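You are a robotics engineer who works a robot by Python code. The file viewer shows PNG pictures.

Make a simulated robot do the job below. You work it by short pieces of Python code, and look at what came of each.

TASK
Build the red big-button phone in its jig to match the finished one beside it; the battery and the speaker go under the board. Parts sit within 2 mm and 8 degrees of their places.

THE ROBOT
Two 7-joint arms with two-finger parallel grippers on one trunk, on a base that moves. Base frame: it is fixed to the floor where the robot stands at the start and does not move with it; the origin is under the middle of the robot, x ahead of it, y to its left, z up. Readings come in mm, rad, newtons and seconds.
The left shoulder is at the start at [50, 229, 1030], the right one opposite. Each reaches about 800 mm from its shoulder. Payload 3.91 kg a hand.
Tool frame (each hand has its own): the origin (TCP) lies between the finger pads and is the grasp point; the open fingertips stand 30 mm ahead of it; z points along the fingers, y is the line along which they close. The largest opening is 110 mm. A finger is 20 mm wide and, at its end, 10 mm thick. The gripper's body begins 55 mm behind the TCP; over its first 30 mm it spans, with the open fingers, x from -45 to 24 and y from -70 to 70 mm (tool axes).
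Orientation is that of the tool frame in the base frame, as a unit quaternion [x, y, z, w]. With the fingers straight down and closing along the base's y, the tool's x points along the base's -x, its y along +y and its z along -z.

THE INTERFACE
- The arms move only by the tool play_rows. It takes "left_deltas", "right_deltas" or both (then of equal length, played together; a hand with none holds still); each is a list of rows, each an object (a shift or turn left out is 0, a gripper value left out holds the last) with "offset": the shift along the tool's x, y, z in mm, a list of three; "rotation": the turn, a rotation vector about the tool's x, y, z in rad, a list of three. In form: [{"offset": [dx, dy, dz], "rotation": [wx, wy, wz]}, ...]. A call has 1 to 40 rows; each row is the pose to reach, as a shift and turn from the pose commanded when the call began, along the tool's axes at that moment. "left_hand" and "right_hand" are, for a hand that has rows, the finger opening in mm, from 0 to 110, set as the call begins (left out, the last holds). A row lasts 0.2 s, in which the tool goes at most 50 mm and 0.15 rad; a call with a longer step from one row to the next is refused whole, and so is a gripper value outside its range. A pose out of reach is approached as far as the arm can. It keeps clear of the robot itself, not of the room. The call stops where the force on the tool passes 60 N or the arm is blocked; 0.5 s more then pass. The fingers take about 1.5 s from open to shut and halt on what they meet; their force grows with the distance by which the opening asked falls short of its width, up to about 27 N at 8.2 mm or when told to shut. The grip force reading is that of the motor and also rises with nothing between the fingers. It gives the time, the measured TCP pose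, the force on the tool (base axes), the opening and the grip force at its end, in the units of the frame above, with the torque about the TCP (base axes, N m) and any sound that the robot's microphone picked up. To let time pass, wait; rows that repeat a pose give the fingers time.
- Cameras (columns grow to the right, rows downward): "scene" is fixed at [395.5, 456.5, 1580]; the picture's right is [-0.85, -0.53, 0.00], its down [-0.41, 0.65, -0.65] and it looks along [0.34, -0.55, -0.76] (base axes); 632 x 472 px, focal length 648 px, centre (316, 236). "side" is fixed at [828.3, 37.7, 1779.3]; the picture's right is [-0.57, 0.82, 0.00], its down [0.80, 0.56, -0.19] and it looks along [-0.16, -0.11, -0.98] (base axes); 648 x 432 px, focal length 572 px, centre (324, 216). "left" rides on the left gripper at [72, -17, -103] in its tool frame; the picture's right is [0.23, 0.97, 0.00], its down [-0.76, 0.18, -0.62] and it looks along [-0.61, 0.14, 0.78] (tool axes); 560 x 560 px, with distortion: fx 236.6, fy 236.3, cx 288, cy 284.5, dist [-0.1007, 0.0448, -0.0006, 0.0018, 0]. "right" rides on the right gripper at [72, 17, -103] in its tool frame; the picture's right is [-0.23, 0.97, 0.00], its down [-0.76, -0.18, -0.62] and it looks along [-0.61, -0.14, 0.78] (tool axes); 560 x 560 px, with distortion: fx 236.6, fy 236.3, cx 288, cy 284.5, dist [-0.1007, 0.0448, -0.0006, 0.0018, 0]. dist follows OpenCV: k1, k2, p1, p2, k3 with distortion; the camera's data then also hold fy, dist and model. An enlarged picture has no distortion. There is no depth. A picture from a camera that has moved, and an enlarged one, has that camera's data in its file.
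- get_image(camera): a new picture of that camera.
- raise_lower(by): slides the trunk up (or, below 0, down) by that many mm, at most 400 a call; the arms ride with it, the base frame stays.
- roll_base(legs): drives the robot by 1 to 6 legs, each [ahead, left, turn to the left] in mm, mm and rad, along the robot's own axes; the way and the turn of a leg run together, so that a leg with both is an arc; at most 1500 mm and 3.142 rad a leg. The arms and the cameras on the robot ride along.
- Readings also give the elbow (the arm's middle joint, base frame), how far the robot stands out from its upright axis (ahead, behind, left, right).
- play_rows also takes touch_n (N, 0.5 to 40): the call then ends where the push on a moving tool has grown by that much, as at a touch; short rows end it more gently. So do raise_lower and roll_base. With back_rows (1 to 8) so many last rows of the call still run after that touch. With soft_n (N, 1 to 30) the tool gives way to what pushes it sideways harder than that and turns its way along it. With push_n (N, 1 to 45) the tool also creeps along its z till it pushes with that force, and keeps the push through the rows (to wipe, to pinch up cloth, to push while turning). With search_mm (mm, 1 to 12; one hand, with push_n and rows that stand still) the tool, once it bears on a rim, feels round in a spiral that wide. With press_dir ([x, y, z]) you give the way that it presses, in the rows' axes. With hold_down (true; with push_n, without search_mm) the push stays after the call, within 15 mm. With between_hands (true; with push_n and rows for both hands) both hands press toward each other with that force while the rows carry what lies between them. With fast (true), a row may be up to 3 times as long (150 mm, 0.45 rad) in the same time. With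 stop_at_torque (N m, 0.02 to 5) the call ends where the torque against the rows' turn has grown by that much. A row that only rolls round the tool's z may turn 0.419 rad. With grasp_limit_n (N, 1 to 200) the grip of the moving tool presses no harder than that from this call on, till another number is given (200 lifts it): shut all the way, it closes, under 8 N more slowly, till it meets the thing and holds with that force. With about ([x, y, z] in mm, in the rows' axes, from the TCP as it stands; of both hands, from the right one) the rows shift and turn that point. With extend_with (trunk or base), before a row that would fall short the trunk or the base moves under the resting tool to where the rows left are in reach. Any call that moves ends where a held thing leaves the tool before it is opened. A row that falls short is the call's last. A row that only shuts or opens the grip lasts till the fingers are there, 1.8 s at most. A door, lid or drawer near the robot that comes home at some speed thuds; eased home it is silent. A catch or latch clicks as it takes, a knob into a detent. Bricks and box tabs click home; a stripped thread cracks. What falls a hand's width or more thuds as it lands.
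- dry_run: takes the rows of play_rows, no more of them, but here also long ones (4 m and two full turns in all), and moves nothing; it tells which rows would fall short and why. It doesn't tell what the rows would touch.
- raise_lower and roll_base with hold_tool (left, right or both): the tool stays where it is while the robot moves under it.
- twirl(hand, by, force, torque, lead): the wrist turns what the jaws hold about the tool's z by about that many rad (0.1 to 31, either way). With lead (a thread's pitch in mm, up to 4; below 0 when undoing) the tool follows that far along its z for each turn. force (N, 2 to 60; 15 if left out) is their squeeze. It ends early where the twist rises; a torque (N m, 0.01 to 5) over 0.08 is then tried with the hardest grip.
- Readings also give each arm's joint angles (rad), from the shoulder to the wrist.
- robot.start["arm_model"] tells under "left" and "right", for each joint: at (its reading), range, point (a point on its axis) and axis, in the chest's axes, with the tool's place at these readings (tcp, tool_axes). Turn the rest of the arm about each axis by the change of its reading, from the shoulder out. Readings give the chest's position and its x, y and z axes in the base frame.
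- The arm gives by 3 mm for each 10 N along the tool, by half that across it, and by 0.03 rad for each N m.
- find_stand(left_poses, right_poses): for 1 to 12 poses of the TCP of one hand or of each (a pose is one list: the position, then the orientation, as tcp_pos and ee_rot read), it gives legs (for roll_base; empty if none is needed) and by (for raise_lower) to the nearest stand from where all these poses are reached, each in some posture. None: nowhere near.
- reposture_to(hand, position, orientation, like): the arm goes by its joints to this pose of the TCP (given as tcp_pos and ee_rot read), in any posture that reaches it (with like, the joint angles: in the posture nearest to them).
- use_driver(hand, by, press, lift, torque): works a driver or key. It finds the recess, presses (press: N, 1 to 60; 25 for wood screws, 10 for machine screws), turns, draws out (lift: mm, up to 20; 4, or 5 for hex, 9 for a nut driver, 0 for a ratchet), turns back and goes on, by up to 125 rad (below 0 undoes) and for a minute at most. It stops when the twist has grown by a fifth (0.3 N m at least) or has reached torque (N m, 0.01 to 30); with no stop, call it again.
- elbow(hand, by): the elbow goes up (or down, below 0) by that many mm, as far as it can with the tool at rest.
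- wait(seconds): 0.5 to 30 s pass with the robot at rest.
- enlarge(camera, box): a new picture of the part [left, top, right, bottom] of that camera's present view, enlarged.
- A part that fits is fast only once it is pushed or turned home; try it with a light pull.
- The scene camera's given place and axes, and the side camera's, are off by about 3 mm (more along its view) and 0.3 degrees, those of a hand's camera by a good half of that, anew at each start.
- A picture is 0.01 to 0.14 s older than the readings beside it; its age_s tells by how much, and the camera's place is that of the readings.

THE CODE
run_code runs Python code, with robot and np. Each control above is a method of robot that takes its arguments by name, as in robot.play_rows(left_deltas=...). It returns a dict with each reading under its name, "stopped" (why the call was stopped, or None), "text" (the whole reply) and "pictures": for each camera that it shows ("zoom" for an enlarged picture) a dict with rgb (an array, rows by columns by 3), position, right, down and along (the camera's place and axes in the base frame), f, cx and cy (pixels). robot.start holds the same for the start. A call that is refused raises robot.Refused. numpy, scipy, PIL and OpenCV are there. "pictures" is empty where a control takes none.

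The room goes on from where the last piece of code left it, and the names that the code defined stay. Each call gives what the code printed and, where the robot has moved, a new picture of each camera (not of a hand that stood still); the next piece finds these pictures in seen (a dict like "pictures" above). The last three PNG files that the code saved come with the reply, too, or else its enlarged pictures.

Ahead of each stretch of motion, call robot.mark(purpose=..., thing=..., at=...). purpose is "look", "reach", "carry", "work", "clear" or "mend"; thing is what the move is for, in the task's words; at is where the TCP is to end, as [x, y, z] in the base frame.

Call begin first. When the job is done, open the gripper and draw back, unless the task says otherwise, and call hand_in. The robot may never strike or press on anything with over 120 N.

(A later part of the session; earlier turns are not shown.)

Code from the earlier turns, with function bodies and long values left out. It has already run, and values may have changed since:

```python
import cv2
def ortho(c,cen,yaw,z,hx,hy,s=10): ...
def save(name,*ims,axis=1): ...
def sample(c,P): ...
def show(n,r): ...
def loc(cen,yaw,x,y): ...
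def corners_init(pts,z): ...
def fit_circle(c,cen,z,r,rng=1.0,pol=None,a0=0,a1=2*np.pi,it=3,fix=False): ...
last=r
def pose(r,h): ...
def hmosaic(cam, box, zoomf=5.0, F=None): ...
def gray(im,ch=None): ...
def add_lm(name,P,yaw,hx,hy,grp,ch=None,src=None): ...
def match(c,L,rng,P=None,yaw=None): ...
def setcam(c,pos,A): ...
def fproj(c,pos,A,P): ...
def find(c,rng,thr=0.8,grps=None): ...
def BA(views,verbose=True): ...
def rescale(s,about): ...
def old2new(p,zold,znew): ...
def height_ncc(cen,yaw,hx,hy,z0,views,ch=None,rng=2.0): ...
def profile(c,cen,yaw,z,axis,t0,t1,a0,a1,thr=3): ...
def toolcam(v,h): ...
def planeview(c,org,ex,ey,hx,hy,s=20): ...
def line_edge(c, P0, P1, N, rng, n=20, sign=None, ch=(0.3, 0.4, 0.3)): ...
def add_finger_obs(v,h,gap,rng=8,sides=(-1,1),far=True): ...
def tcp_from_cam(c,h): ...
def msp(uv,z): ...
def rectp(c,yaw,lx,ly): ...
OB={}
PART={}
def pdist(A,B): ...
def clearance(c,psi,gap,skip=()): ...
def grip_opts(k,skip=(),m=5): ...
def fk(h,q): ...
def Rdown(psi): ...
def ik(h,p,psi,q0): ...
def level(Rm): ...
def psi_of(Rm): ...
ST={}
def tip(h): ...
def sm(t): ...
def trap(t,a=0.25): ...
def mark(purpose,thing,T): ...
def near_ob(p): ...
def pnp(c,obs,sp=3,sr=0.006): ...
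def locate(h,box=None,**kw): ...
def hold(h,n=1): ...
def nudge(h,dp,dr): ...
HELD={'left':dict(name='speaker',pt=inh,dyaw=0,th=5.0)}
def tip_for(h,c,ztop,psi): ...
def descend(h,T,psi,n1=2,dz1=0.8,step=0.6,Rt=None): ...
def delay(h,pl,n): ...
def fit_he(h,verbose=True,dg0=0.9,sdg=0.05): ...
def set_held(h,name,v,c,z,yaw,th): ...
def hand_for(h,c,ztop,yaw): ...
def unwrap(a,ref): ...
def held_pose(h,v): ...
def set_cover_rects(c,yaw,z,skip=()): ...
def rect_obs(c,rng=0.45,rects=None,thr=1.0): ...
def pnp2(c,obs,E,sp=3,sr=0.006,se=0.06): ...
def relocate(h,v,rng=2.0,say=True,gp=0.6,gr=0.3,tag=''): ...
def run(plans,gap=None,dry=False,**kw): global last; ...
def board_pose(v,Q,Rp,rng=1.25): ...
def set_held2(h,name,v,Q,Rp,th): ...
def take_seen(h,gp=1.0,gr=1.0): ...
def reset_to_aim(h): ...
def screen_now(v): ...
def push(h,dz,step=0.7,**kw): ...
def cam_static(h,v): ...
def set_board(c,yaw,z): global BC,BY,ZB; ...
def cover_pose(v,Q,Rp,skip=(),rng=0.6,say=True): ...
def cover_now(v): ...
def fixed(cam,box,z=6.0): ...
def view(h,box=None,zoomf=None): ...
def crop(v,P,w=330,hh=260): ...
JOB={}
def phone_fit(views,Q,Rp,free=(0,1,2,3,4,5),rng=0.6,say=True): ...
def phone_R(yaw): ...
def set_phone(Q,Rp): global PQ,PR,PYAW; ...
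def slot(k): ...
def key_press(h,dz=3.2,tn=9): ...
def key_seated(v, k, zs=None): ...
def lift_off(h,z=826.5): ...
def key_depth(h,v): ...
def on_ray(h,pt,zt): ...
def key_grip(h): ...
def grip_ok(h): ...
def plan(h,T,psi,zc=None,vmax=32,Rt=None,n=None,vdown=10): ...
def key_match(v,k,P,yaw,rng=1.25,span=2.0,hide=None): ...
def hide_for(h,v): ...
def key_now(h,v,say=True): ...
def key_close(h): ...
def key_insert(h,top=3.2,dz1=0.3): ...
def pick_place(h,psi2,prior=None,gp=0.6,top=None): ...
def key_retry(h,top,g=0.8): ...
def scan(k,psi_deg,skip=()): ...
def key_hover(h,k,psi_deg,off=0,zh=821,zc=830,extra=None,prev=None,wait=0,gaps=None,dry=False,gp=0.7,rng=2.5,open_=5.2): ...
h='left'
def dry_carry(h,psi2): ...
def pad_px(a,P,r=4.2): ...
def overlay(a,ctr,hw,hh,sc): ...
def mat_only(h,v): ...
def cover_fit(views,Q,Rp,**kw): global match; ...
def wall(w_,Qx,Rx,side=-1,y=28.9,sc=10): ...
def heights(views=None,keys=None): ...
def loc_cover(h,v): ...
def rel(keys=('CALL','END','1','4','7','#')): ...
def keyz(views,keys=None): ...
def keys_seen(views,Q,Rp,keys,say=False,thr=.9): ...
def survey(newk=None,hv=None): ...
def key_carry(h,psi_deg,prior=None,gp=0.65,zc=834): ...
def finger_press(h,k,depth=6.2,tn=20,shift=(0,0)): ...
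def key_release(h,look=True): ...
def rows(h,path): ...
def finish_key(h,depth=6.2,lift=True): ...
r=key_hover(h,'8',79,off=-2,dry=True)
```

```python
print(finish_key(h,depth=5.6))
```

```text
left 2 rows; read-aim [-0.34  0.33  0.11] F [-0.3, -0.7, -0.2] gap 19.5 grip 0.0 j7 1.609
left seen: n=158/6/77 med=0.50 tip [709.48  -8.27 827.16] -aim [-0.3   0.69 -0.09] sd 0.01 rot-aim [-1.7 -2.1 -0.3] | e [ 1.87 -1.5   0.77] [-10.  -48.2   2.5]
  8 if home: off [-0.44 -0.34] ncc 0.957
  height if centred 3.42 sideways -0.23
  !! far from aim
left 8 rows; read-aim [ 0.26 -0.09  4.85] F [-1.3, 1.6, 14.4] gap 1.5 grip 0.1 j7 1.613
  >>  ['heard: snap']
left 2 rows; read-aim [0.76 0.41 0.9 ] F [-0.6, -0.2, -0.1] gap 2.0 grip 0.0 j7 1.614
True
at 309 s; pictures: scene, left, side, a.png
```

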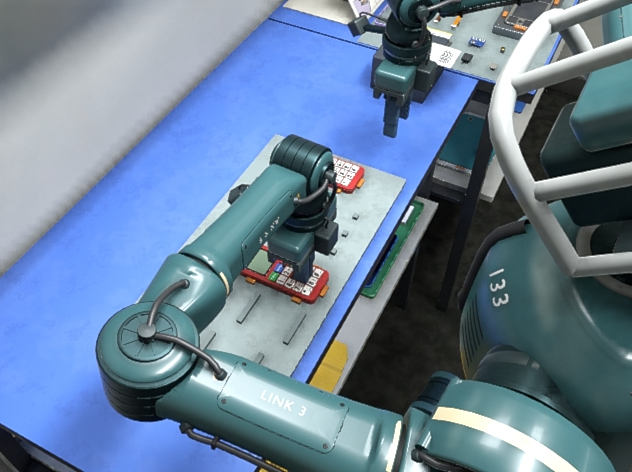

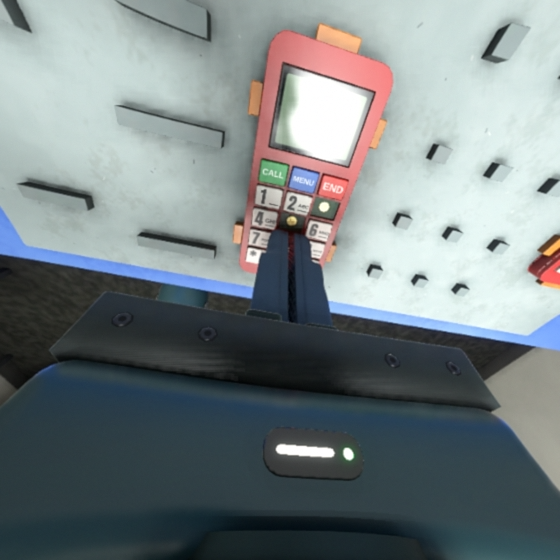

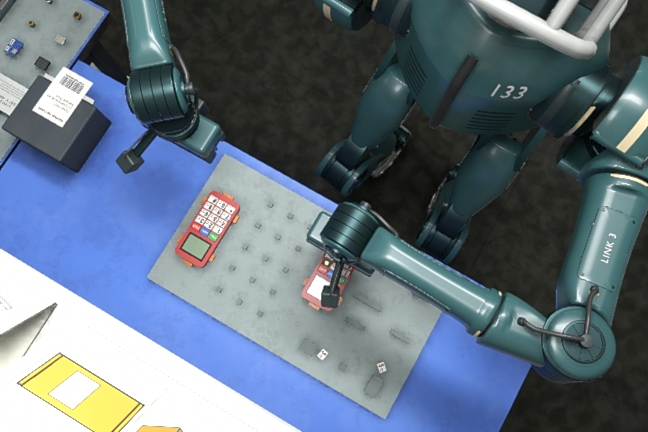

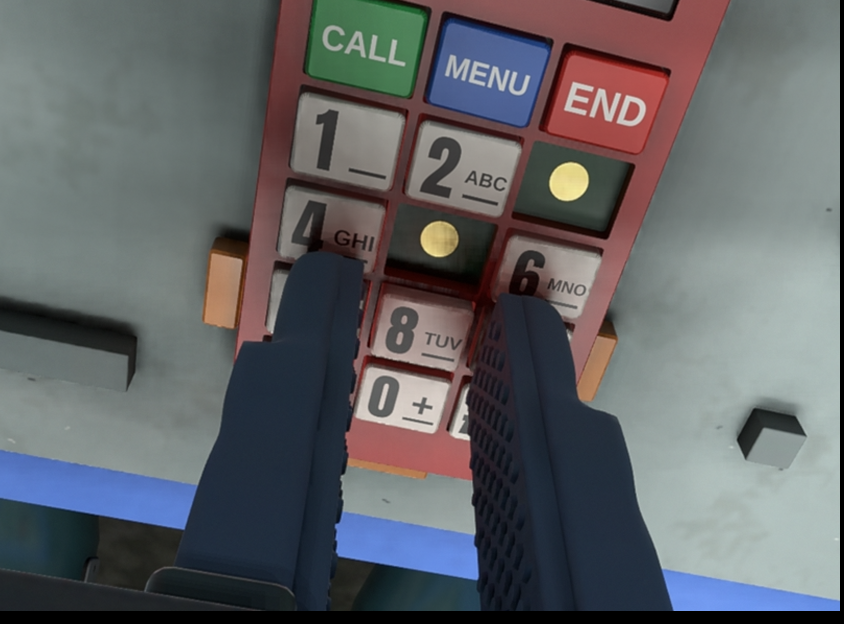

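```python
print(OB['blkC'],PART['5'])
p=PART['5']
for q in (-2,-1,0,1):
    psi=p['yaw']+q*np.pi/2; w=15 if q%2==0 else 11.5
    print(round(np.degrees(psi)),w,[(o,clearance(loc(p['c'],psi,o,0),psi,w+5,('5',))[0]) for o in (-8,-7,-6,-4,0,4,6,7,8)])
A1=fixed('side',[352,345,402,408])
I=ortho(A1,np.array([*p['c'],815.6]),0,815.6,40,40,10).copy()
def px_(P): return np.round(np.c_[400-(P[:,1]-p['c'][1])*10,400-(P[:,0]-p['c'][0])*10]).astype(np.int32)
cv2.polylines(I,[px_(OB['blkC'][0])],True,(255,0,0),1); cv2.polylines(I,[px_(OB['5'][0])],True,(0,255,0),1)
psi=p['yaw']+np.pi/2; G=loc(p['c'],psi,6.5,0)
for s in (1,-1): cv2.polylines(I,[px_(rectp(loc(G,psi,0,s*(16.5/2+5)),psi,20,10))],True,(0,0,255),1)
save('a.png',I)
```

```text
(array([[840.76, 141.47],
       [838.74, 161.62],
       [870.23, 164.99],
       [871.82, 144.31]]), 815.95) {'c': array([823.88, 147.59]), 'yaw': np.float64(2.488111699105577), 'lx': 11.5, 'ly': 15, 'top': 815.36}
-37 15 [(-8, 1.3), (-7, 0.3), (-6, -0.4), (-4, -1.9), (0, -4.8), (4, -7.5), (6, -8.9), (7, -9.6), (8, -10.1)]
53 11.5 [(-8, 3.4), (-7, 2.4), (-6, 1.4), (-4, -0.6), (0, -3.2), (4, -6.0), (6, -7.4), (7, -8.1), (8, -8.8)]
143 15 [(-8, -10.1), (-7, -9.6), (-6, -8.9), (-4, -7.5), (0, -4.8), (4, -1.9), (6, -0.4), (7, 0.3), (8, 1.3)]
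233 11.5 [(-8, -8.8), (-7, -8.1), (-6, -7.4), (-4, -6.0), (0, -3.2), (4, -0.6), (6, 1.4), (7, 2.4), (8, 3.4)]
at 309 s; pictures: a.png
```

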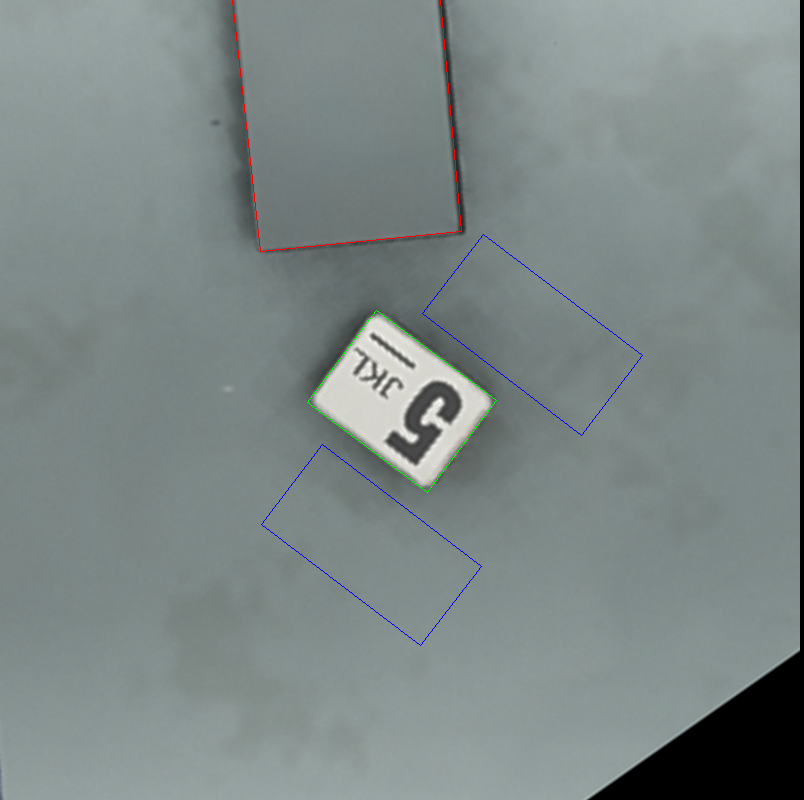

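```python
def finger_press(h,k,depth=6.2,tn=20,shift=(0,0)):
    S0=slot(k)+np.r_[shift,0]; psi=ST[h]['psi']; Rm=Rdown(JOB[h]['psi2'])
    T0=tip(h); T0[2]=max(T0[2],S0[2]+5.7); T0[:2]=S0[:2]; zs=np.linspace(S0[2]+4.6,S0[2]+2.5-depth,7)
    path=[(T0,ST[h]['R'].copy())]+[(np.array([S0[0],S0[1],z]),Rm) for z in zs]
    r=run({h:(path,psi)},gap={h:3},touch_n=tn)
    if not r['stopped']: reset_to_aim(h)
    if 'snap' not in r['text'] and r[h+'_force'][2]<15:
        r=push(h,-1.6,step=0.8,touch_n=8)
        if not r['stopped']: reset_to_aim(h)
    return 'snap' in r['text']
r=key_hover(h,'5',233,off=7,dry=True)
if 'every row is in reach' in r['text']: v=key_hover(h,'5',233,off=7,prev='8',open_=5.0)
```

```text
5 psi 232.7 clear (2.4, 'blkC')
every row is in reach
5 psi 232.7 clear (2.4, 'blkC')
left 12 rows; read-aim [-0.84 -0.51 -1.2 ] F [1.1, 0.2, 0.2] gap 17.2 grip 0.1 j7 1.916
phone n 144 0 med 0.081 c [740.81  -6.1  821.15] yaw 5.314 slope [-3.  0.]
board in cover [-0.09 -0.04] yaw 0.03 key tops 823.73 n 12 13
placed 8: off from board place [ 0. -0.] top z 823.73 views 2
left seen: n=34/2/0 med=0.35 tip [819.23 141.3  820.58] -aim [-0.4  -0.72 -0.42] sd 0.04 rot-aim [ 2.1 -4.8  2.2] | e [ 1.51 -2.66  0.39] [ -6.8 -51.5   4.9]
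at 312 s; pictures: scene, left, side, a.png
```

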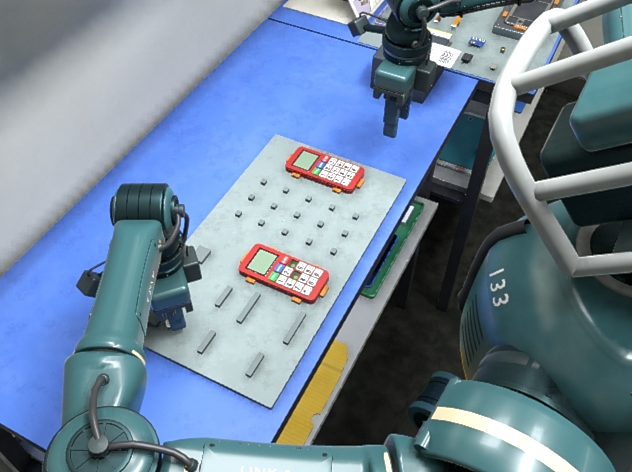

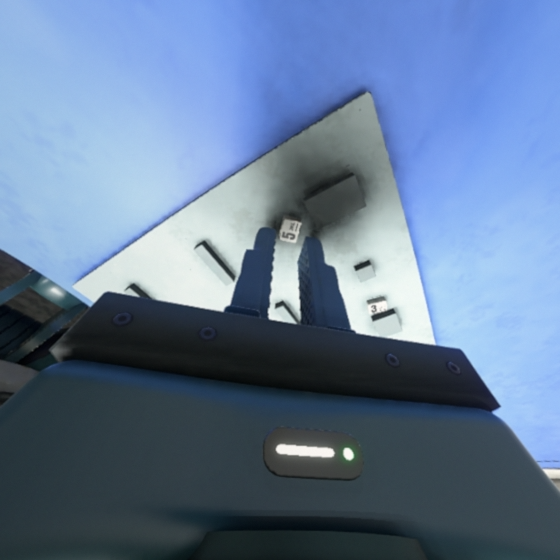

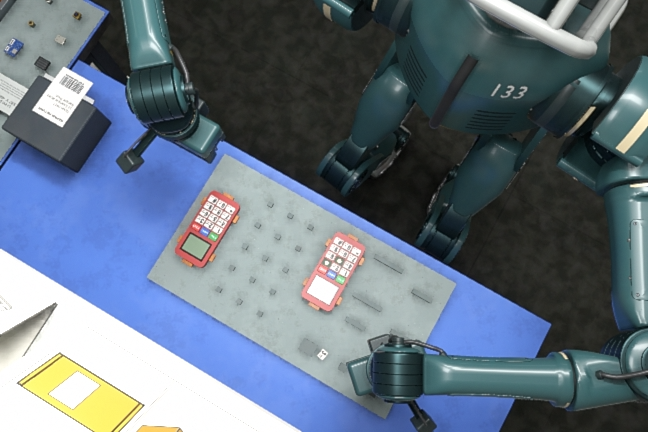

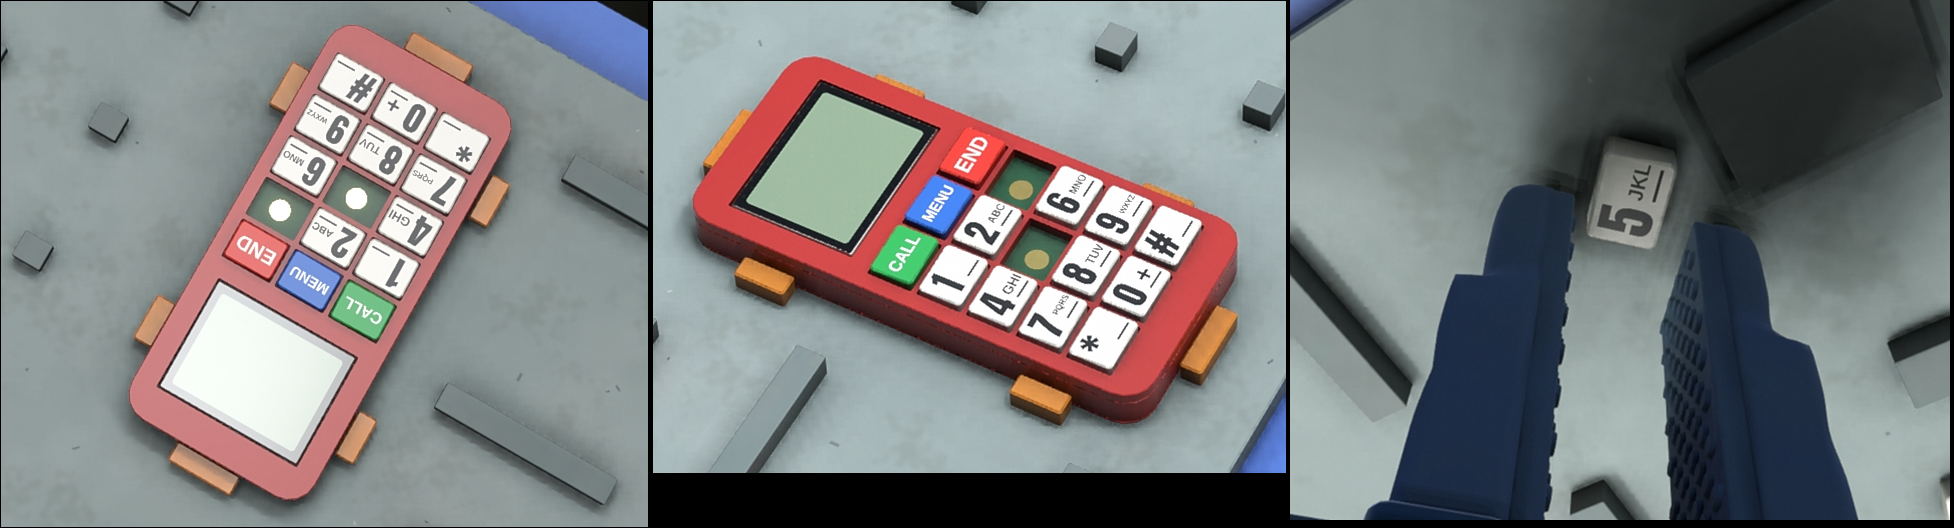

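```python
v=key_grip(h)
print(grip_ok(h) if v is not None else None)
save('a.png',crop(ST[h]['view'],tip(h),420,330))
print(dry_carry(h,95.3))
```

```text
left 4 rows; read-aim [ 0.45  0.41 -0.82] F [-0.3, -1.6, 1.1] gap 17.2 grip 0.0 j7 1.913
left seen: n=33/1/0 med=0.35 tip [819.74 142.69 813.27] -aim [ 0.11  0.67 -0.19] sd 0.04 rot-aim [ 3.1 -5.2  1.8] | e [ 1.62 -1.85  0.32] [ -4.9 -53.9   5.4]
left 1 rows; read-aim [ 0.43  0.01 -0.62] F [-0.5, -0.8, 0.8] gap 10.9 grip 12.2 j7 1.913
left seen: n=31/0/0 med=0.35 tip [819.89 142.62 813.14] -aim [ 0.23  0.23 -0.2 ] sd 0.05 rot-aim [ 2.5 -4.   1.2] | e [ 1.76 -1.92  0.2 ] [ -4.6 -54.2   5.4]
key ncc 0.962 yaw vs pads 0.16 before [ 6.41  0.33 27.94] after [ 6.38  0.18 27.82] seen [ 6.17  0.08 27.82] -> in hand [ 6.18  0.08 27.8 ] depth 2.2 chi 1.0
True
every row is in reach
True
at 314 s; pictures: scene, left, side, a.png
```

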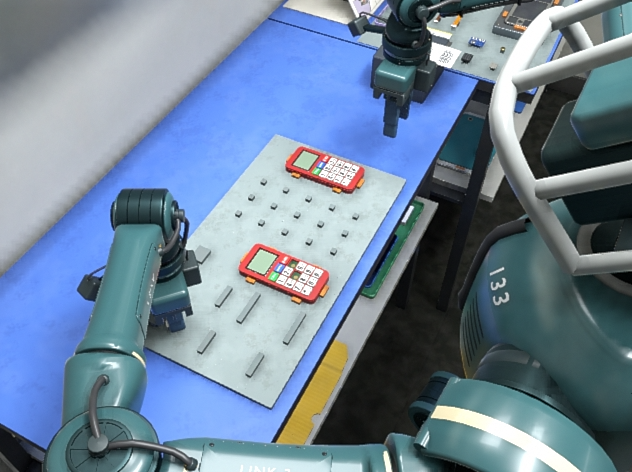

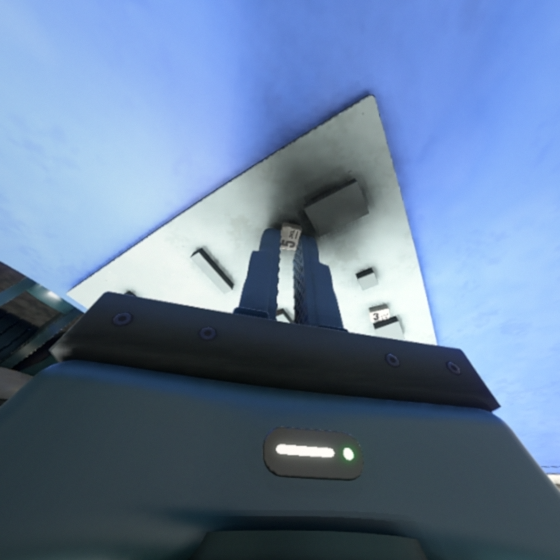

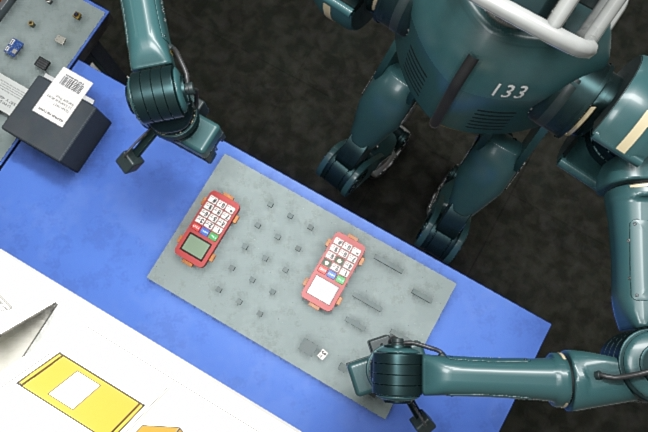

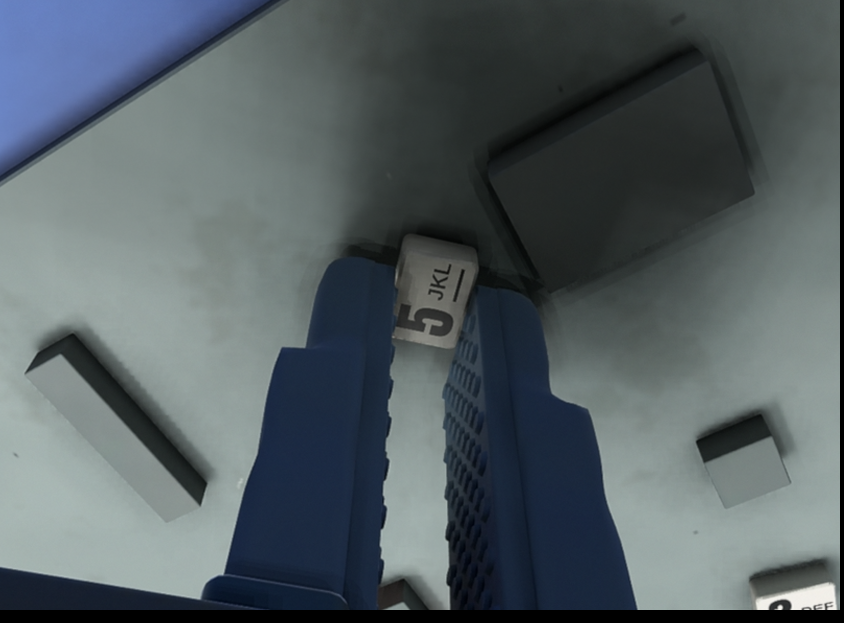

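```python
v=key_carry(h,95,prior=(2.3,-2.0),gp=0.55); res=key_now(h,v,say=False)
if res is None or np.linalg.norm(res[0])>2 or np.linalg.norm(res[2][0][:2]-held_pose(h,v)[0][:2])>0.25: print('look')
else:
    d=30-HELD[h]['pt'][2]; v,res=key_insert(h,top=2.55+d)
save('a.png',crop(v,tip(h),420,330))
```

```text
left 25 rows; read-aim [-0.16 -0.29  0.54] F [-0.5, 0.2, 0.1] gap 10.9 grip 11.6 j7 0.009
left seen: n=42/8/61 med=0.61 tip [720.47  -2.57 827.91] -aim [ 0.07 -0.78  0.6 ] sd 0.03 rot-aim [ 0.8 -7.4  4.9] | e [ 2.15 -2.8   0.94] [ -5.5 -58.9   9.4]
key 5: off [ 0.01 -0.76] top over cover 8.9 yaw 0.43 slip [0.   0.02] ncc 0.894
left 8 rows; read-aim [ 0.64 -0.65  1.61] F [-1.7, 1.0, 2.2] gap 10.9 grip 12.0 j7 -0.005
left seen: n=41/8/61 med=0.62 tip [720.91  -1.41 824.66] -aim [0.51 0.38 0.9 ] sd 0.03 rot-aim [ 7.5 -3.  -3.8] | e [ 2.64 -2.28  1.57] [  1.7 -59.3   3.8]
key 5: off [0.51 0.34] top over cover 5.6 yaw -0.04 slip [-0.    0.02] ncc 0.887
at 322 s; pictures: scene, left, side, a.png
```

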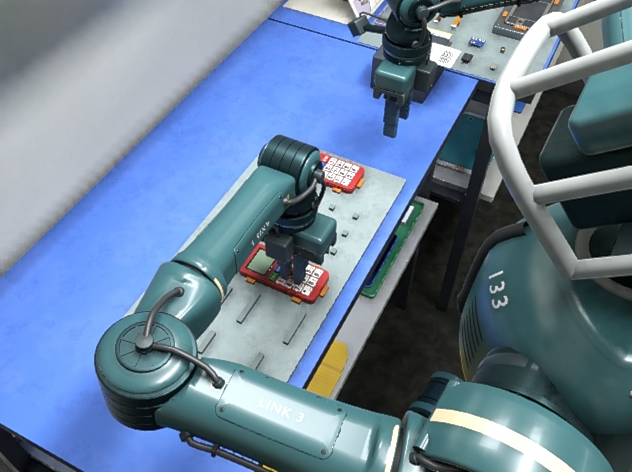

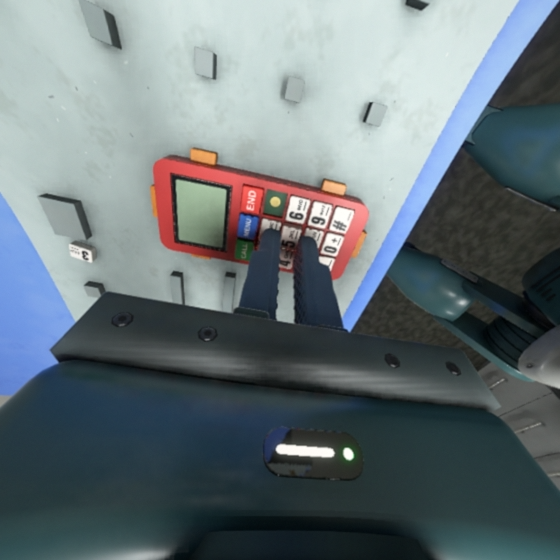

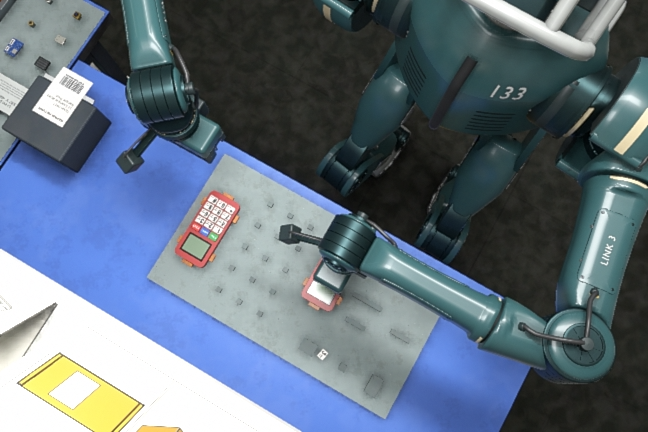

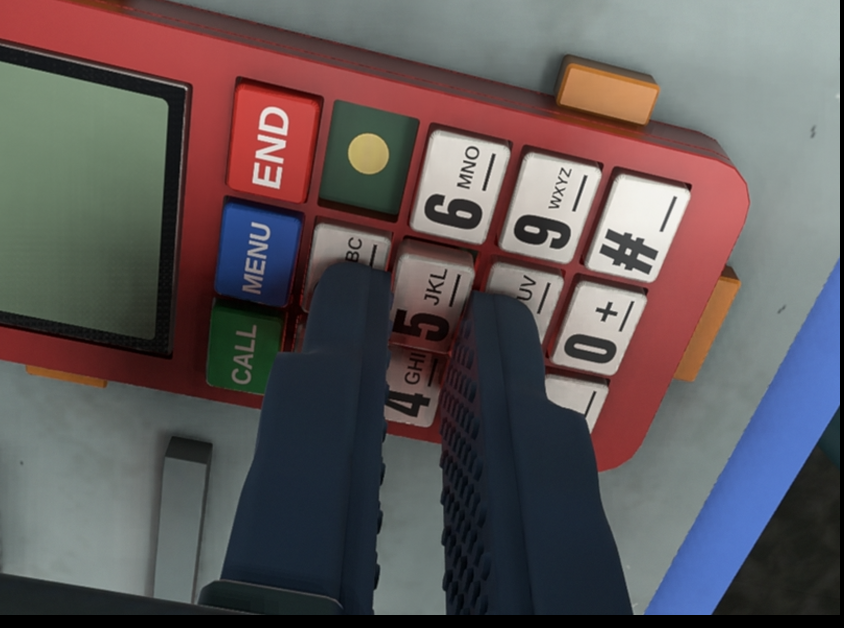

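```python
res=key_retry(h,4.7,g=0.75)
```

```text
left 4 rows; read-aim [ 1.07  0.8  -0.26] F [-0.5, 1.0, 2.6] gap 10.9 grip 12.0 j7 -0.007
left seen: n=42/8/65 med=0.56 tip [720.57  -1.48 823.78] -aim [0.17 0.3  0.07] sd 0.03 rot-aim [-4.5  0.9 -4.1] | e [ 2.73 -1.88  1.1 ] [ -6.5 -56.9   1.7]
key 5: off [0.17 0.31] top over cover 4.79 yaw -0.12 slip [0.   0.02] ncc 0.899
at 323 s; pictures: scene, side, a.png
```

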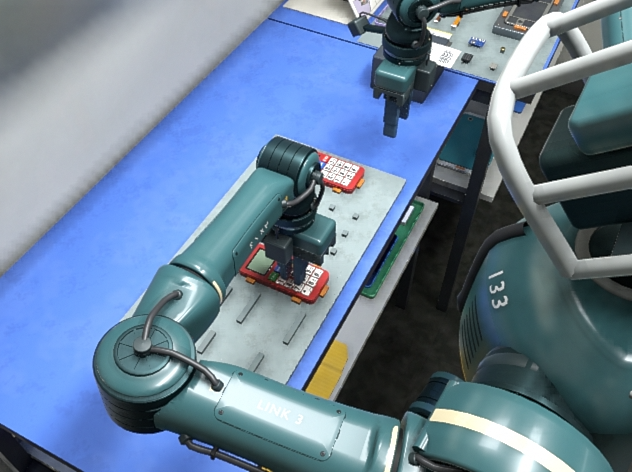

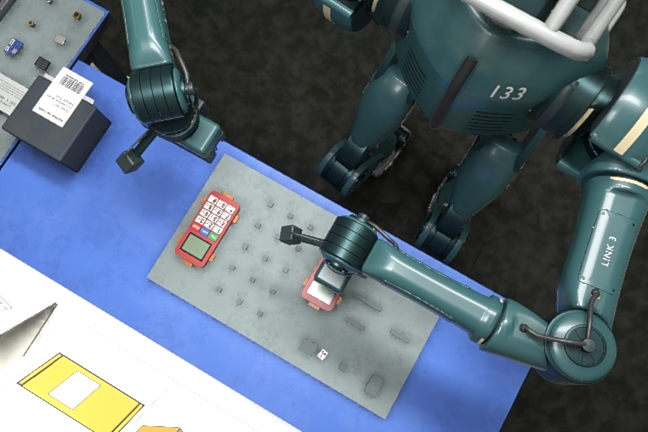

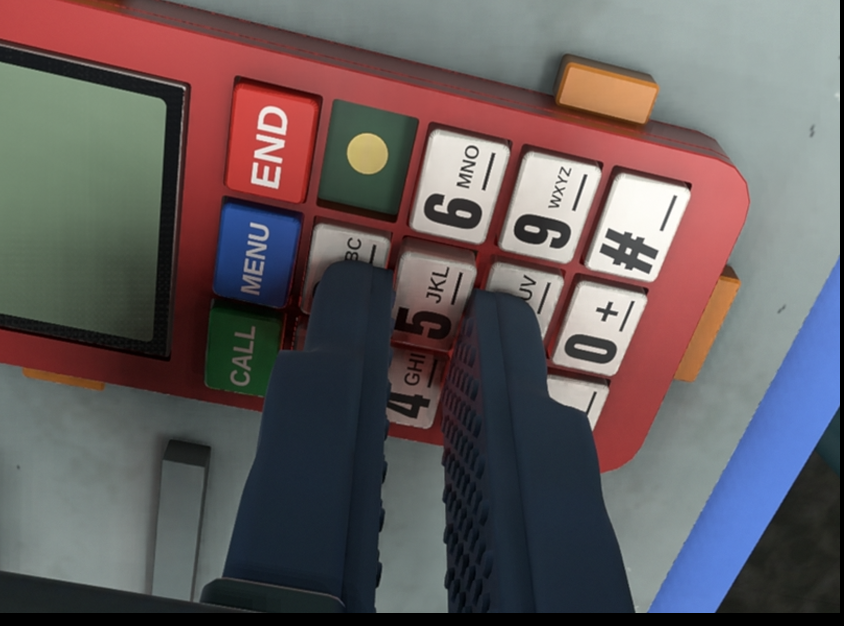

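```python
def key_release(h,look=True):
    k=HELD[h]['name']; T0=tip(h); Rm=ST[h]['R'].copy(); z1=slot(k)[2]+6.0
    z0=T0[2]+(0.6 if last[h+'_force'][2]>1.8 else 0)
    mark('work',f'key {k}',slot(k)+[0,0,2.5])
    r=run({h:([(np.array([T0[0],T0[1],z]),Rm) for z in (z0,z1)],ST[h]['psi'])},gap={h:JOB[h]['w']+4.5})
    v=locate(h,tag='open',gp=0.5,gr=0.3); m=key_seated(v,k)
    S0=slot(k); d=(m[0]-S0)[:2]; u=(S0-v['position']); u=u[:2]/-u[2]
    hgt=2.5+d@u/(u@u); lat=(d[0]*u[1]-d[1]*u[0])/np.linalg.norm(u); print('  height if centred',round(hgt,2),'sideways',round(lat,2))
    return v,(m[2]>.88 and 2.2<hgt<4.8 and abs(lat)<.6 and v['tip'][2]>S0[2]+4.2)
print(finish_key(h,depth=5.8))
```

```text
left 2 rows; read-aim [-0.39  0.89 -0.06] F [-0.4, 0.7, 0.1] gap 15.8 grip 0.1 j7 -0.007
left seen: n=41/9/65 med=0.71 tip [720.65  -1.58 827.  ] -aim [ 0.25  0.24 -0.21] sd 0.03 rot-aim [-3.4  1.  -3.6] | e [ 2.82 -1.98  0.82] [ -6.3 -56.6   1.3]
  5 if home: off [0.07 0.75] ncc 0.93
  height if centred 3.95 sideways 0.25
  !! far from aim
left 8 rows; read-aim [-0.18  0.59  5.6 ] F [-0.1, 1.5, 13.8] gap 3.8 grip 2.0 j7 0.005
  >>  ['heard: snap']
left 2 rows; read-aim [-0.18 -1.41 -1.39] F [-0.1, -1.4, -0.6] gap 3.0 grip 0.1 j7 0.003
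True
at 326 s; pictures: scene, left, side, a.png
```

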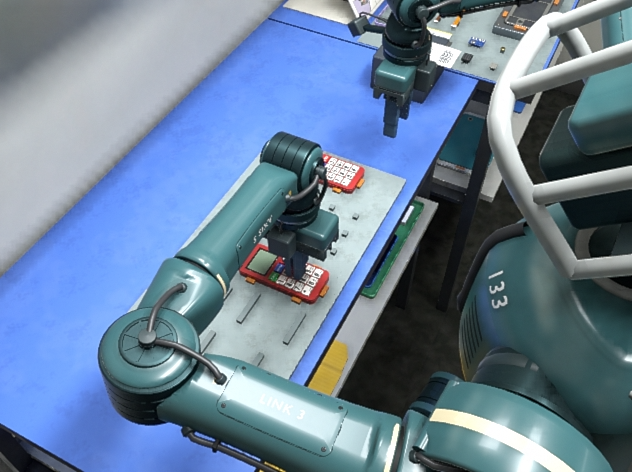

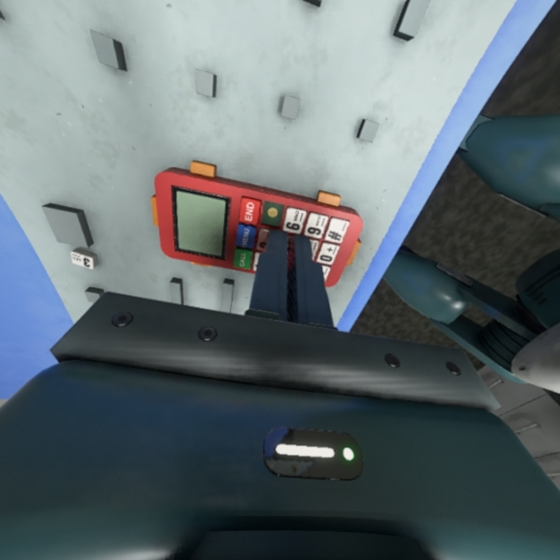

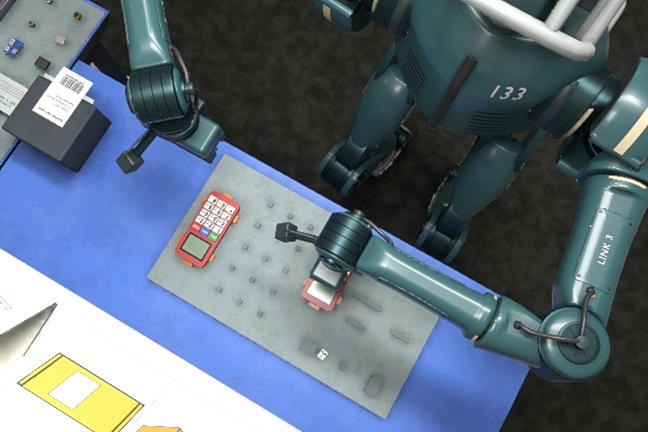

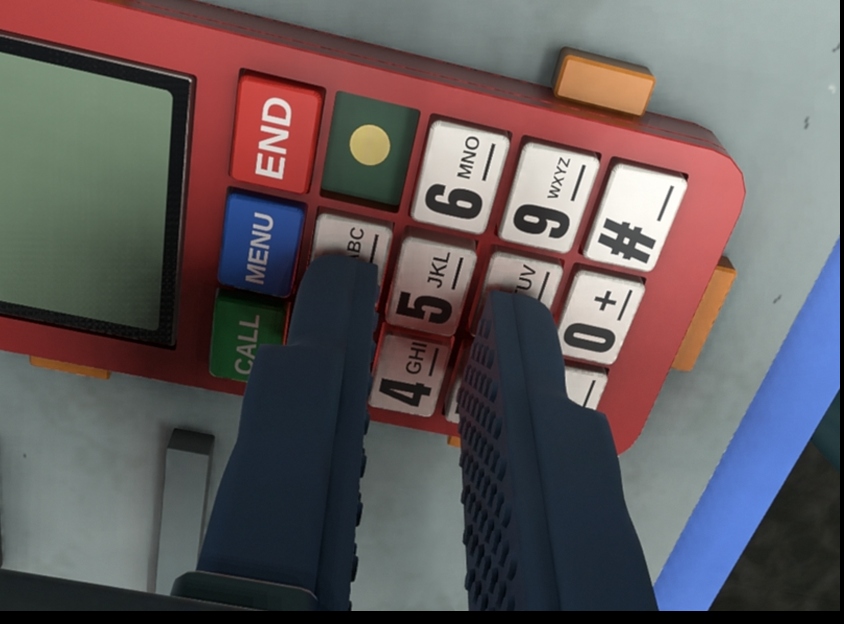

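```python
r=key_hover(h,'3',84,off=3,dry=True)
if 'every row is in reach' in r['text']: v=key_hover(h,'3',84,off=3,prev='5')
```

```text
3 psi 83.9 clear (4.0, 'blkA')
every row is in reach
3 psi 83.9 clear (4.0, 'blkA')
left 11 rows; read-aim [-0.14  1.2  -0.09] F [-0.1, -0.5, -0.3] gap 20.0 grip 0.1 j7 -0.721
phone n 112 0 med 0.084 c [740.61  -6.1  821.15] yaw 5.288 slope [-3.  0.]
board in cover [-0.11 -0.05] yaw 0.08 key tops 823.73 n 13 14
placed 5: off from board place [0. 0.] top z 823.73 views 2
left seen: n=41/4/40 med=0.65 tip [862.31  60.61 820.74] -aim [-0.45  0.57 -0.26] sd 0.07 rot-aim [ 5.9  1.2 -0.1] | e [ 2.26 -1.76  0.67] [  2.  -56.1   3.7]
at 329 s; pictures: scene, left, side, a.png
```

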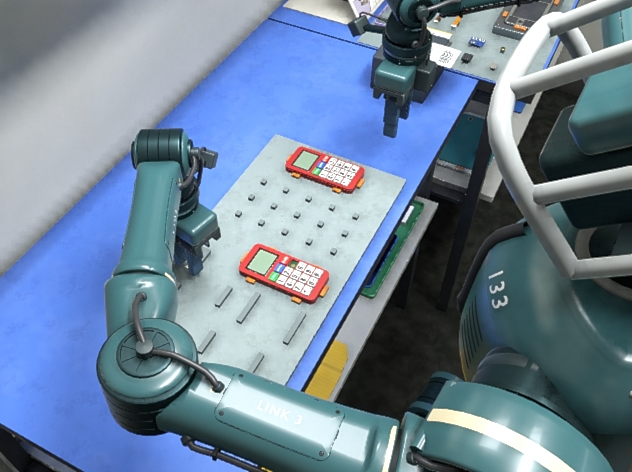

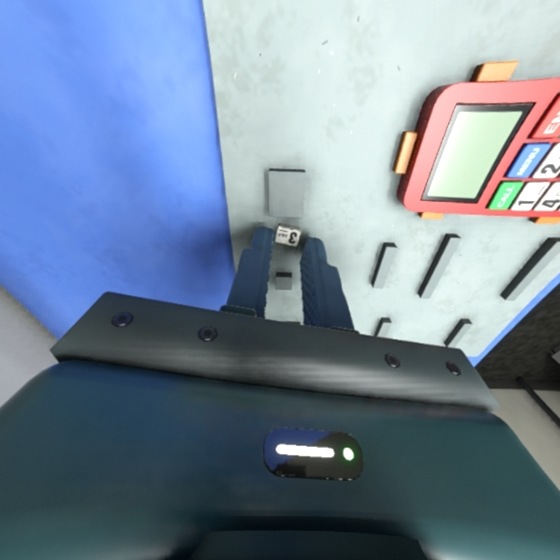

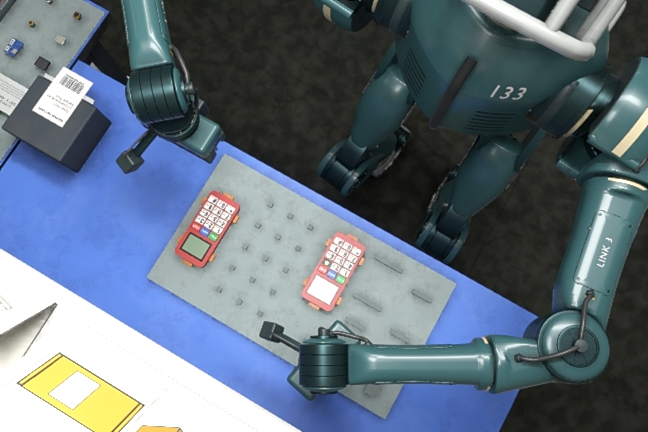

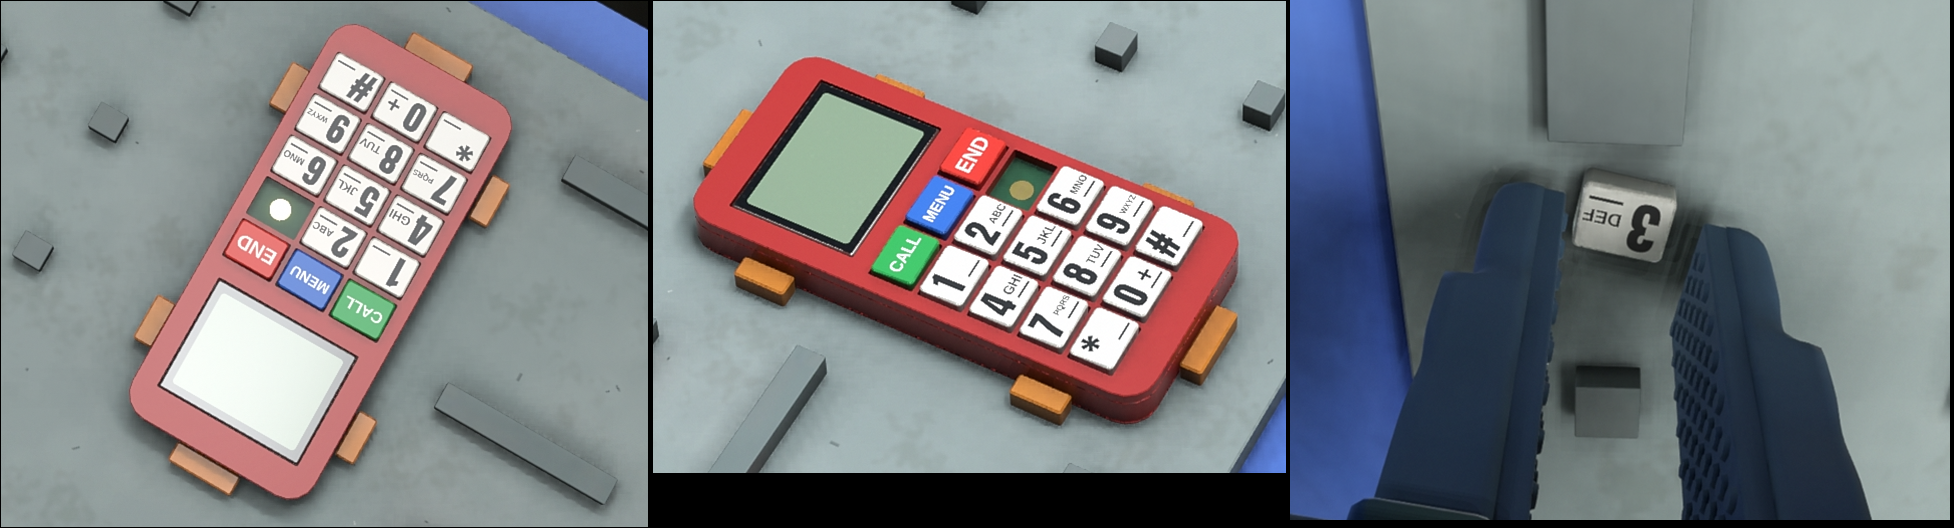

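```python
if dry_carry(h,5.3): res=pick_place(h,5,prior=(2.35,-2.05,1.0),gp=0.45)
```

```text
every row is in reach
left 4 rows; read-aim [-0.63 -0.34 -0.3 ] F [0.0, -0.1, 0.8] gap 20.0 grip 0.1 j7 -0.719
left seen: n=28/3/40 med=0.70 tip [862.28  60.35 813.02] -aim [-0.48  0.31 -0.44] sd 0.1 rot-aim [ 6.1  0.8 -0. ] | e [ 1.93 -1.75  0.31] [  4.6 -56.1   3.8]
left 1 rows; read-aim [ 0.1  -0.08  0.02] F [0.8, -0.4, -0.3] gap 14.4 grip 8.0 j7 -0.719
left seen: n=22/1/40 med=0.72 tip [862.81  60.41 812.59] -aim [ 0.32  0.24 -0.6 ] sd 0.12 rot-aim [-4.6 -1.5 -0.7] | e [ 2.39 -1.42 -0.12] [ -4.3 -58.1   3.1]
key ncc 0.957 yaw vs pads 0.99 before [ 3.25 -0.5  27.64] after [ 3.38 -0.   27.24] seen [ 3.21 -0.09 27.24] -> in hand [ 3.22 -0.09 27.22] depth 2.78 chi 0.7
left 18 rows; read-aim [1.04 0.61 1.44] F [0.1, 0.3, -0.1] gap 14.4 grip 7.0 j7 -1.618
left seen: n=153/12/19 med=0.45 tip [739.63 -22.62 827.55] -aim [0.73 0.62 0.86] sd 0.01 rot-aim [ 0.9 -0.7  2.7] | e [ 3.06 -1.46  1.16] [ -0.2 -57.7   6.3]
key 3: off [0.78 0.54] top over cover 9.16 yaw 1.26 slip [0. 0.] ncc 0.97
left 7 rows; read-aim [-0.06 -1.    1.29] F [0.5, -0.4, -0.3] gap 14.4 grip 7.9 j7 -1.614
left seen: n=157/11/14 med=0.49 tip [739.24 -22.97 824.46] -aim [0.34 0.27 0.59] sd 0.01 rot-aim [ 0.9 -1.   3.4] | e [ 2.98 -1.54  1.27] [  0.4 -58.5   8.7]
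key 3: off [0.36 0.22] top over cover 6.06 yaw 1.29 slip [0. 0.] ncc 0.973
at 336 s; pictures: scene, left, side, a.png
```

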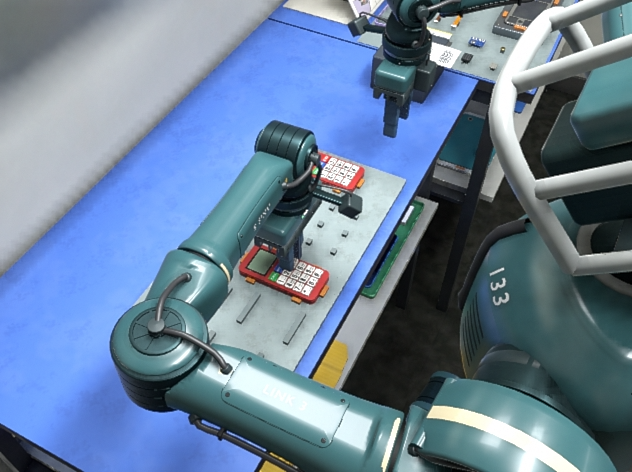

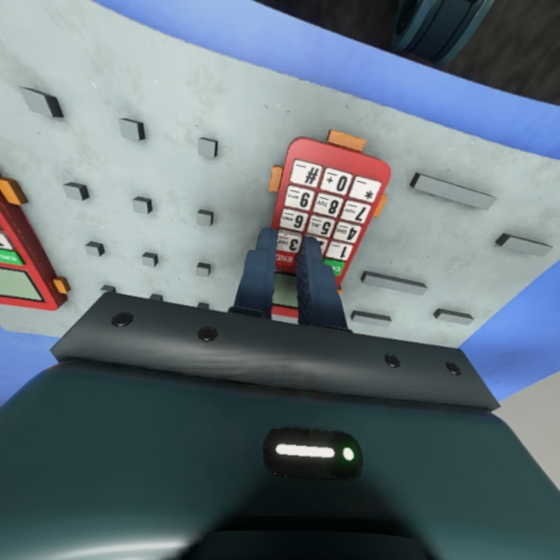

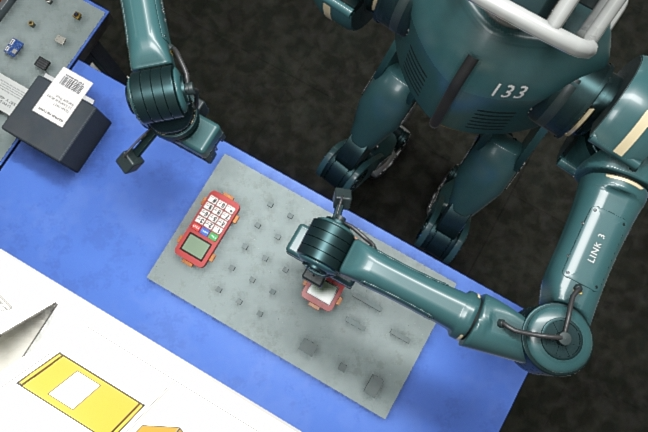

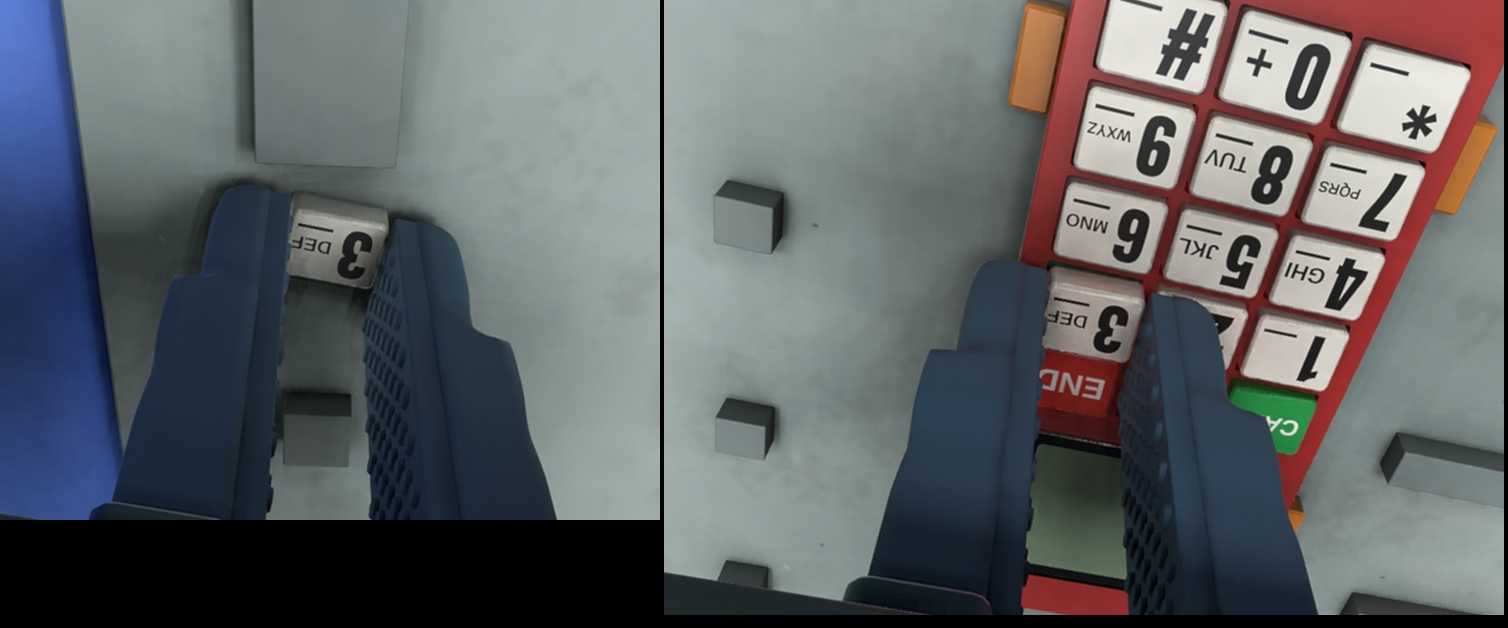

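```python
res=key_retry(h,5.1,g=0.8)
```

```text
left 5 rows; read-aim [ 0.35  0.98 -0.44] F [0.3, -0.6, 0.8] gap 14.4 grip 7.7 j7 -1.614
left seen: n=146/11/13 med=0.42 tip [739.06 -23.2  823.73] -aim [0.15 0.04 0.24] sd 0.01 rot-aim [ 0.8 -1.2  2.9] | e [ 3.03 -1.57  1.16] [  0.7 -59.2   9.9]
key 3: off [0.16 0.02] top over cover 5.33 yaw 1.26 slip [0. 0.] ncc 0.972
at 337 s; pictures: scene, side, a.png
```

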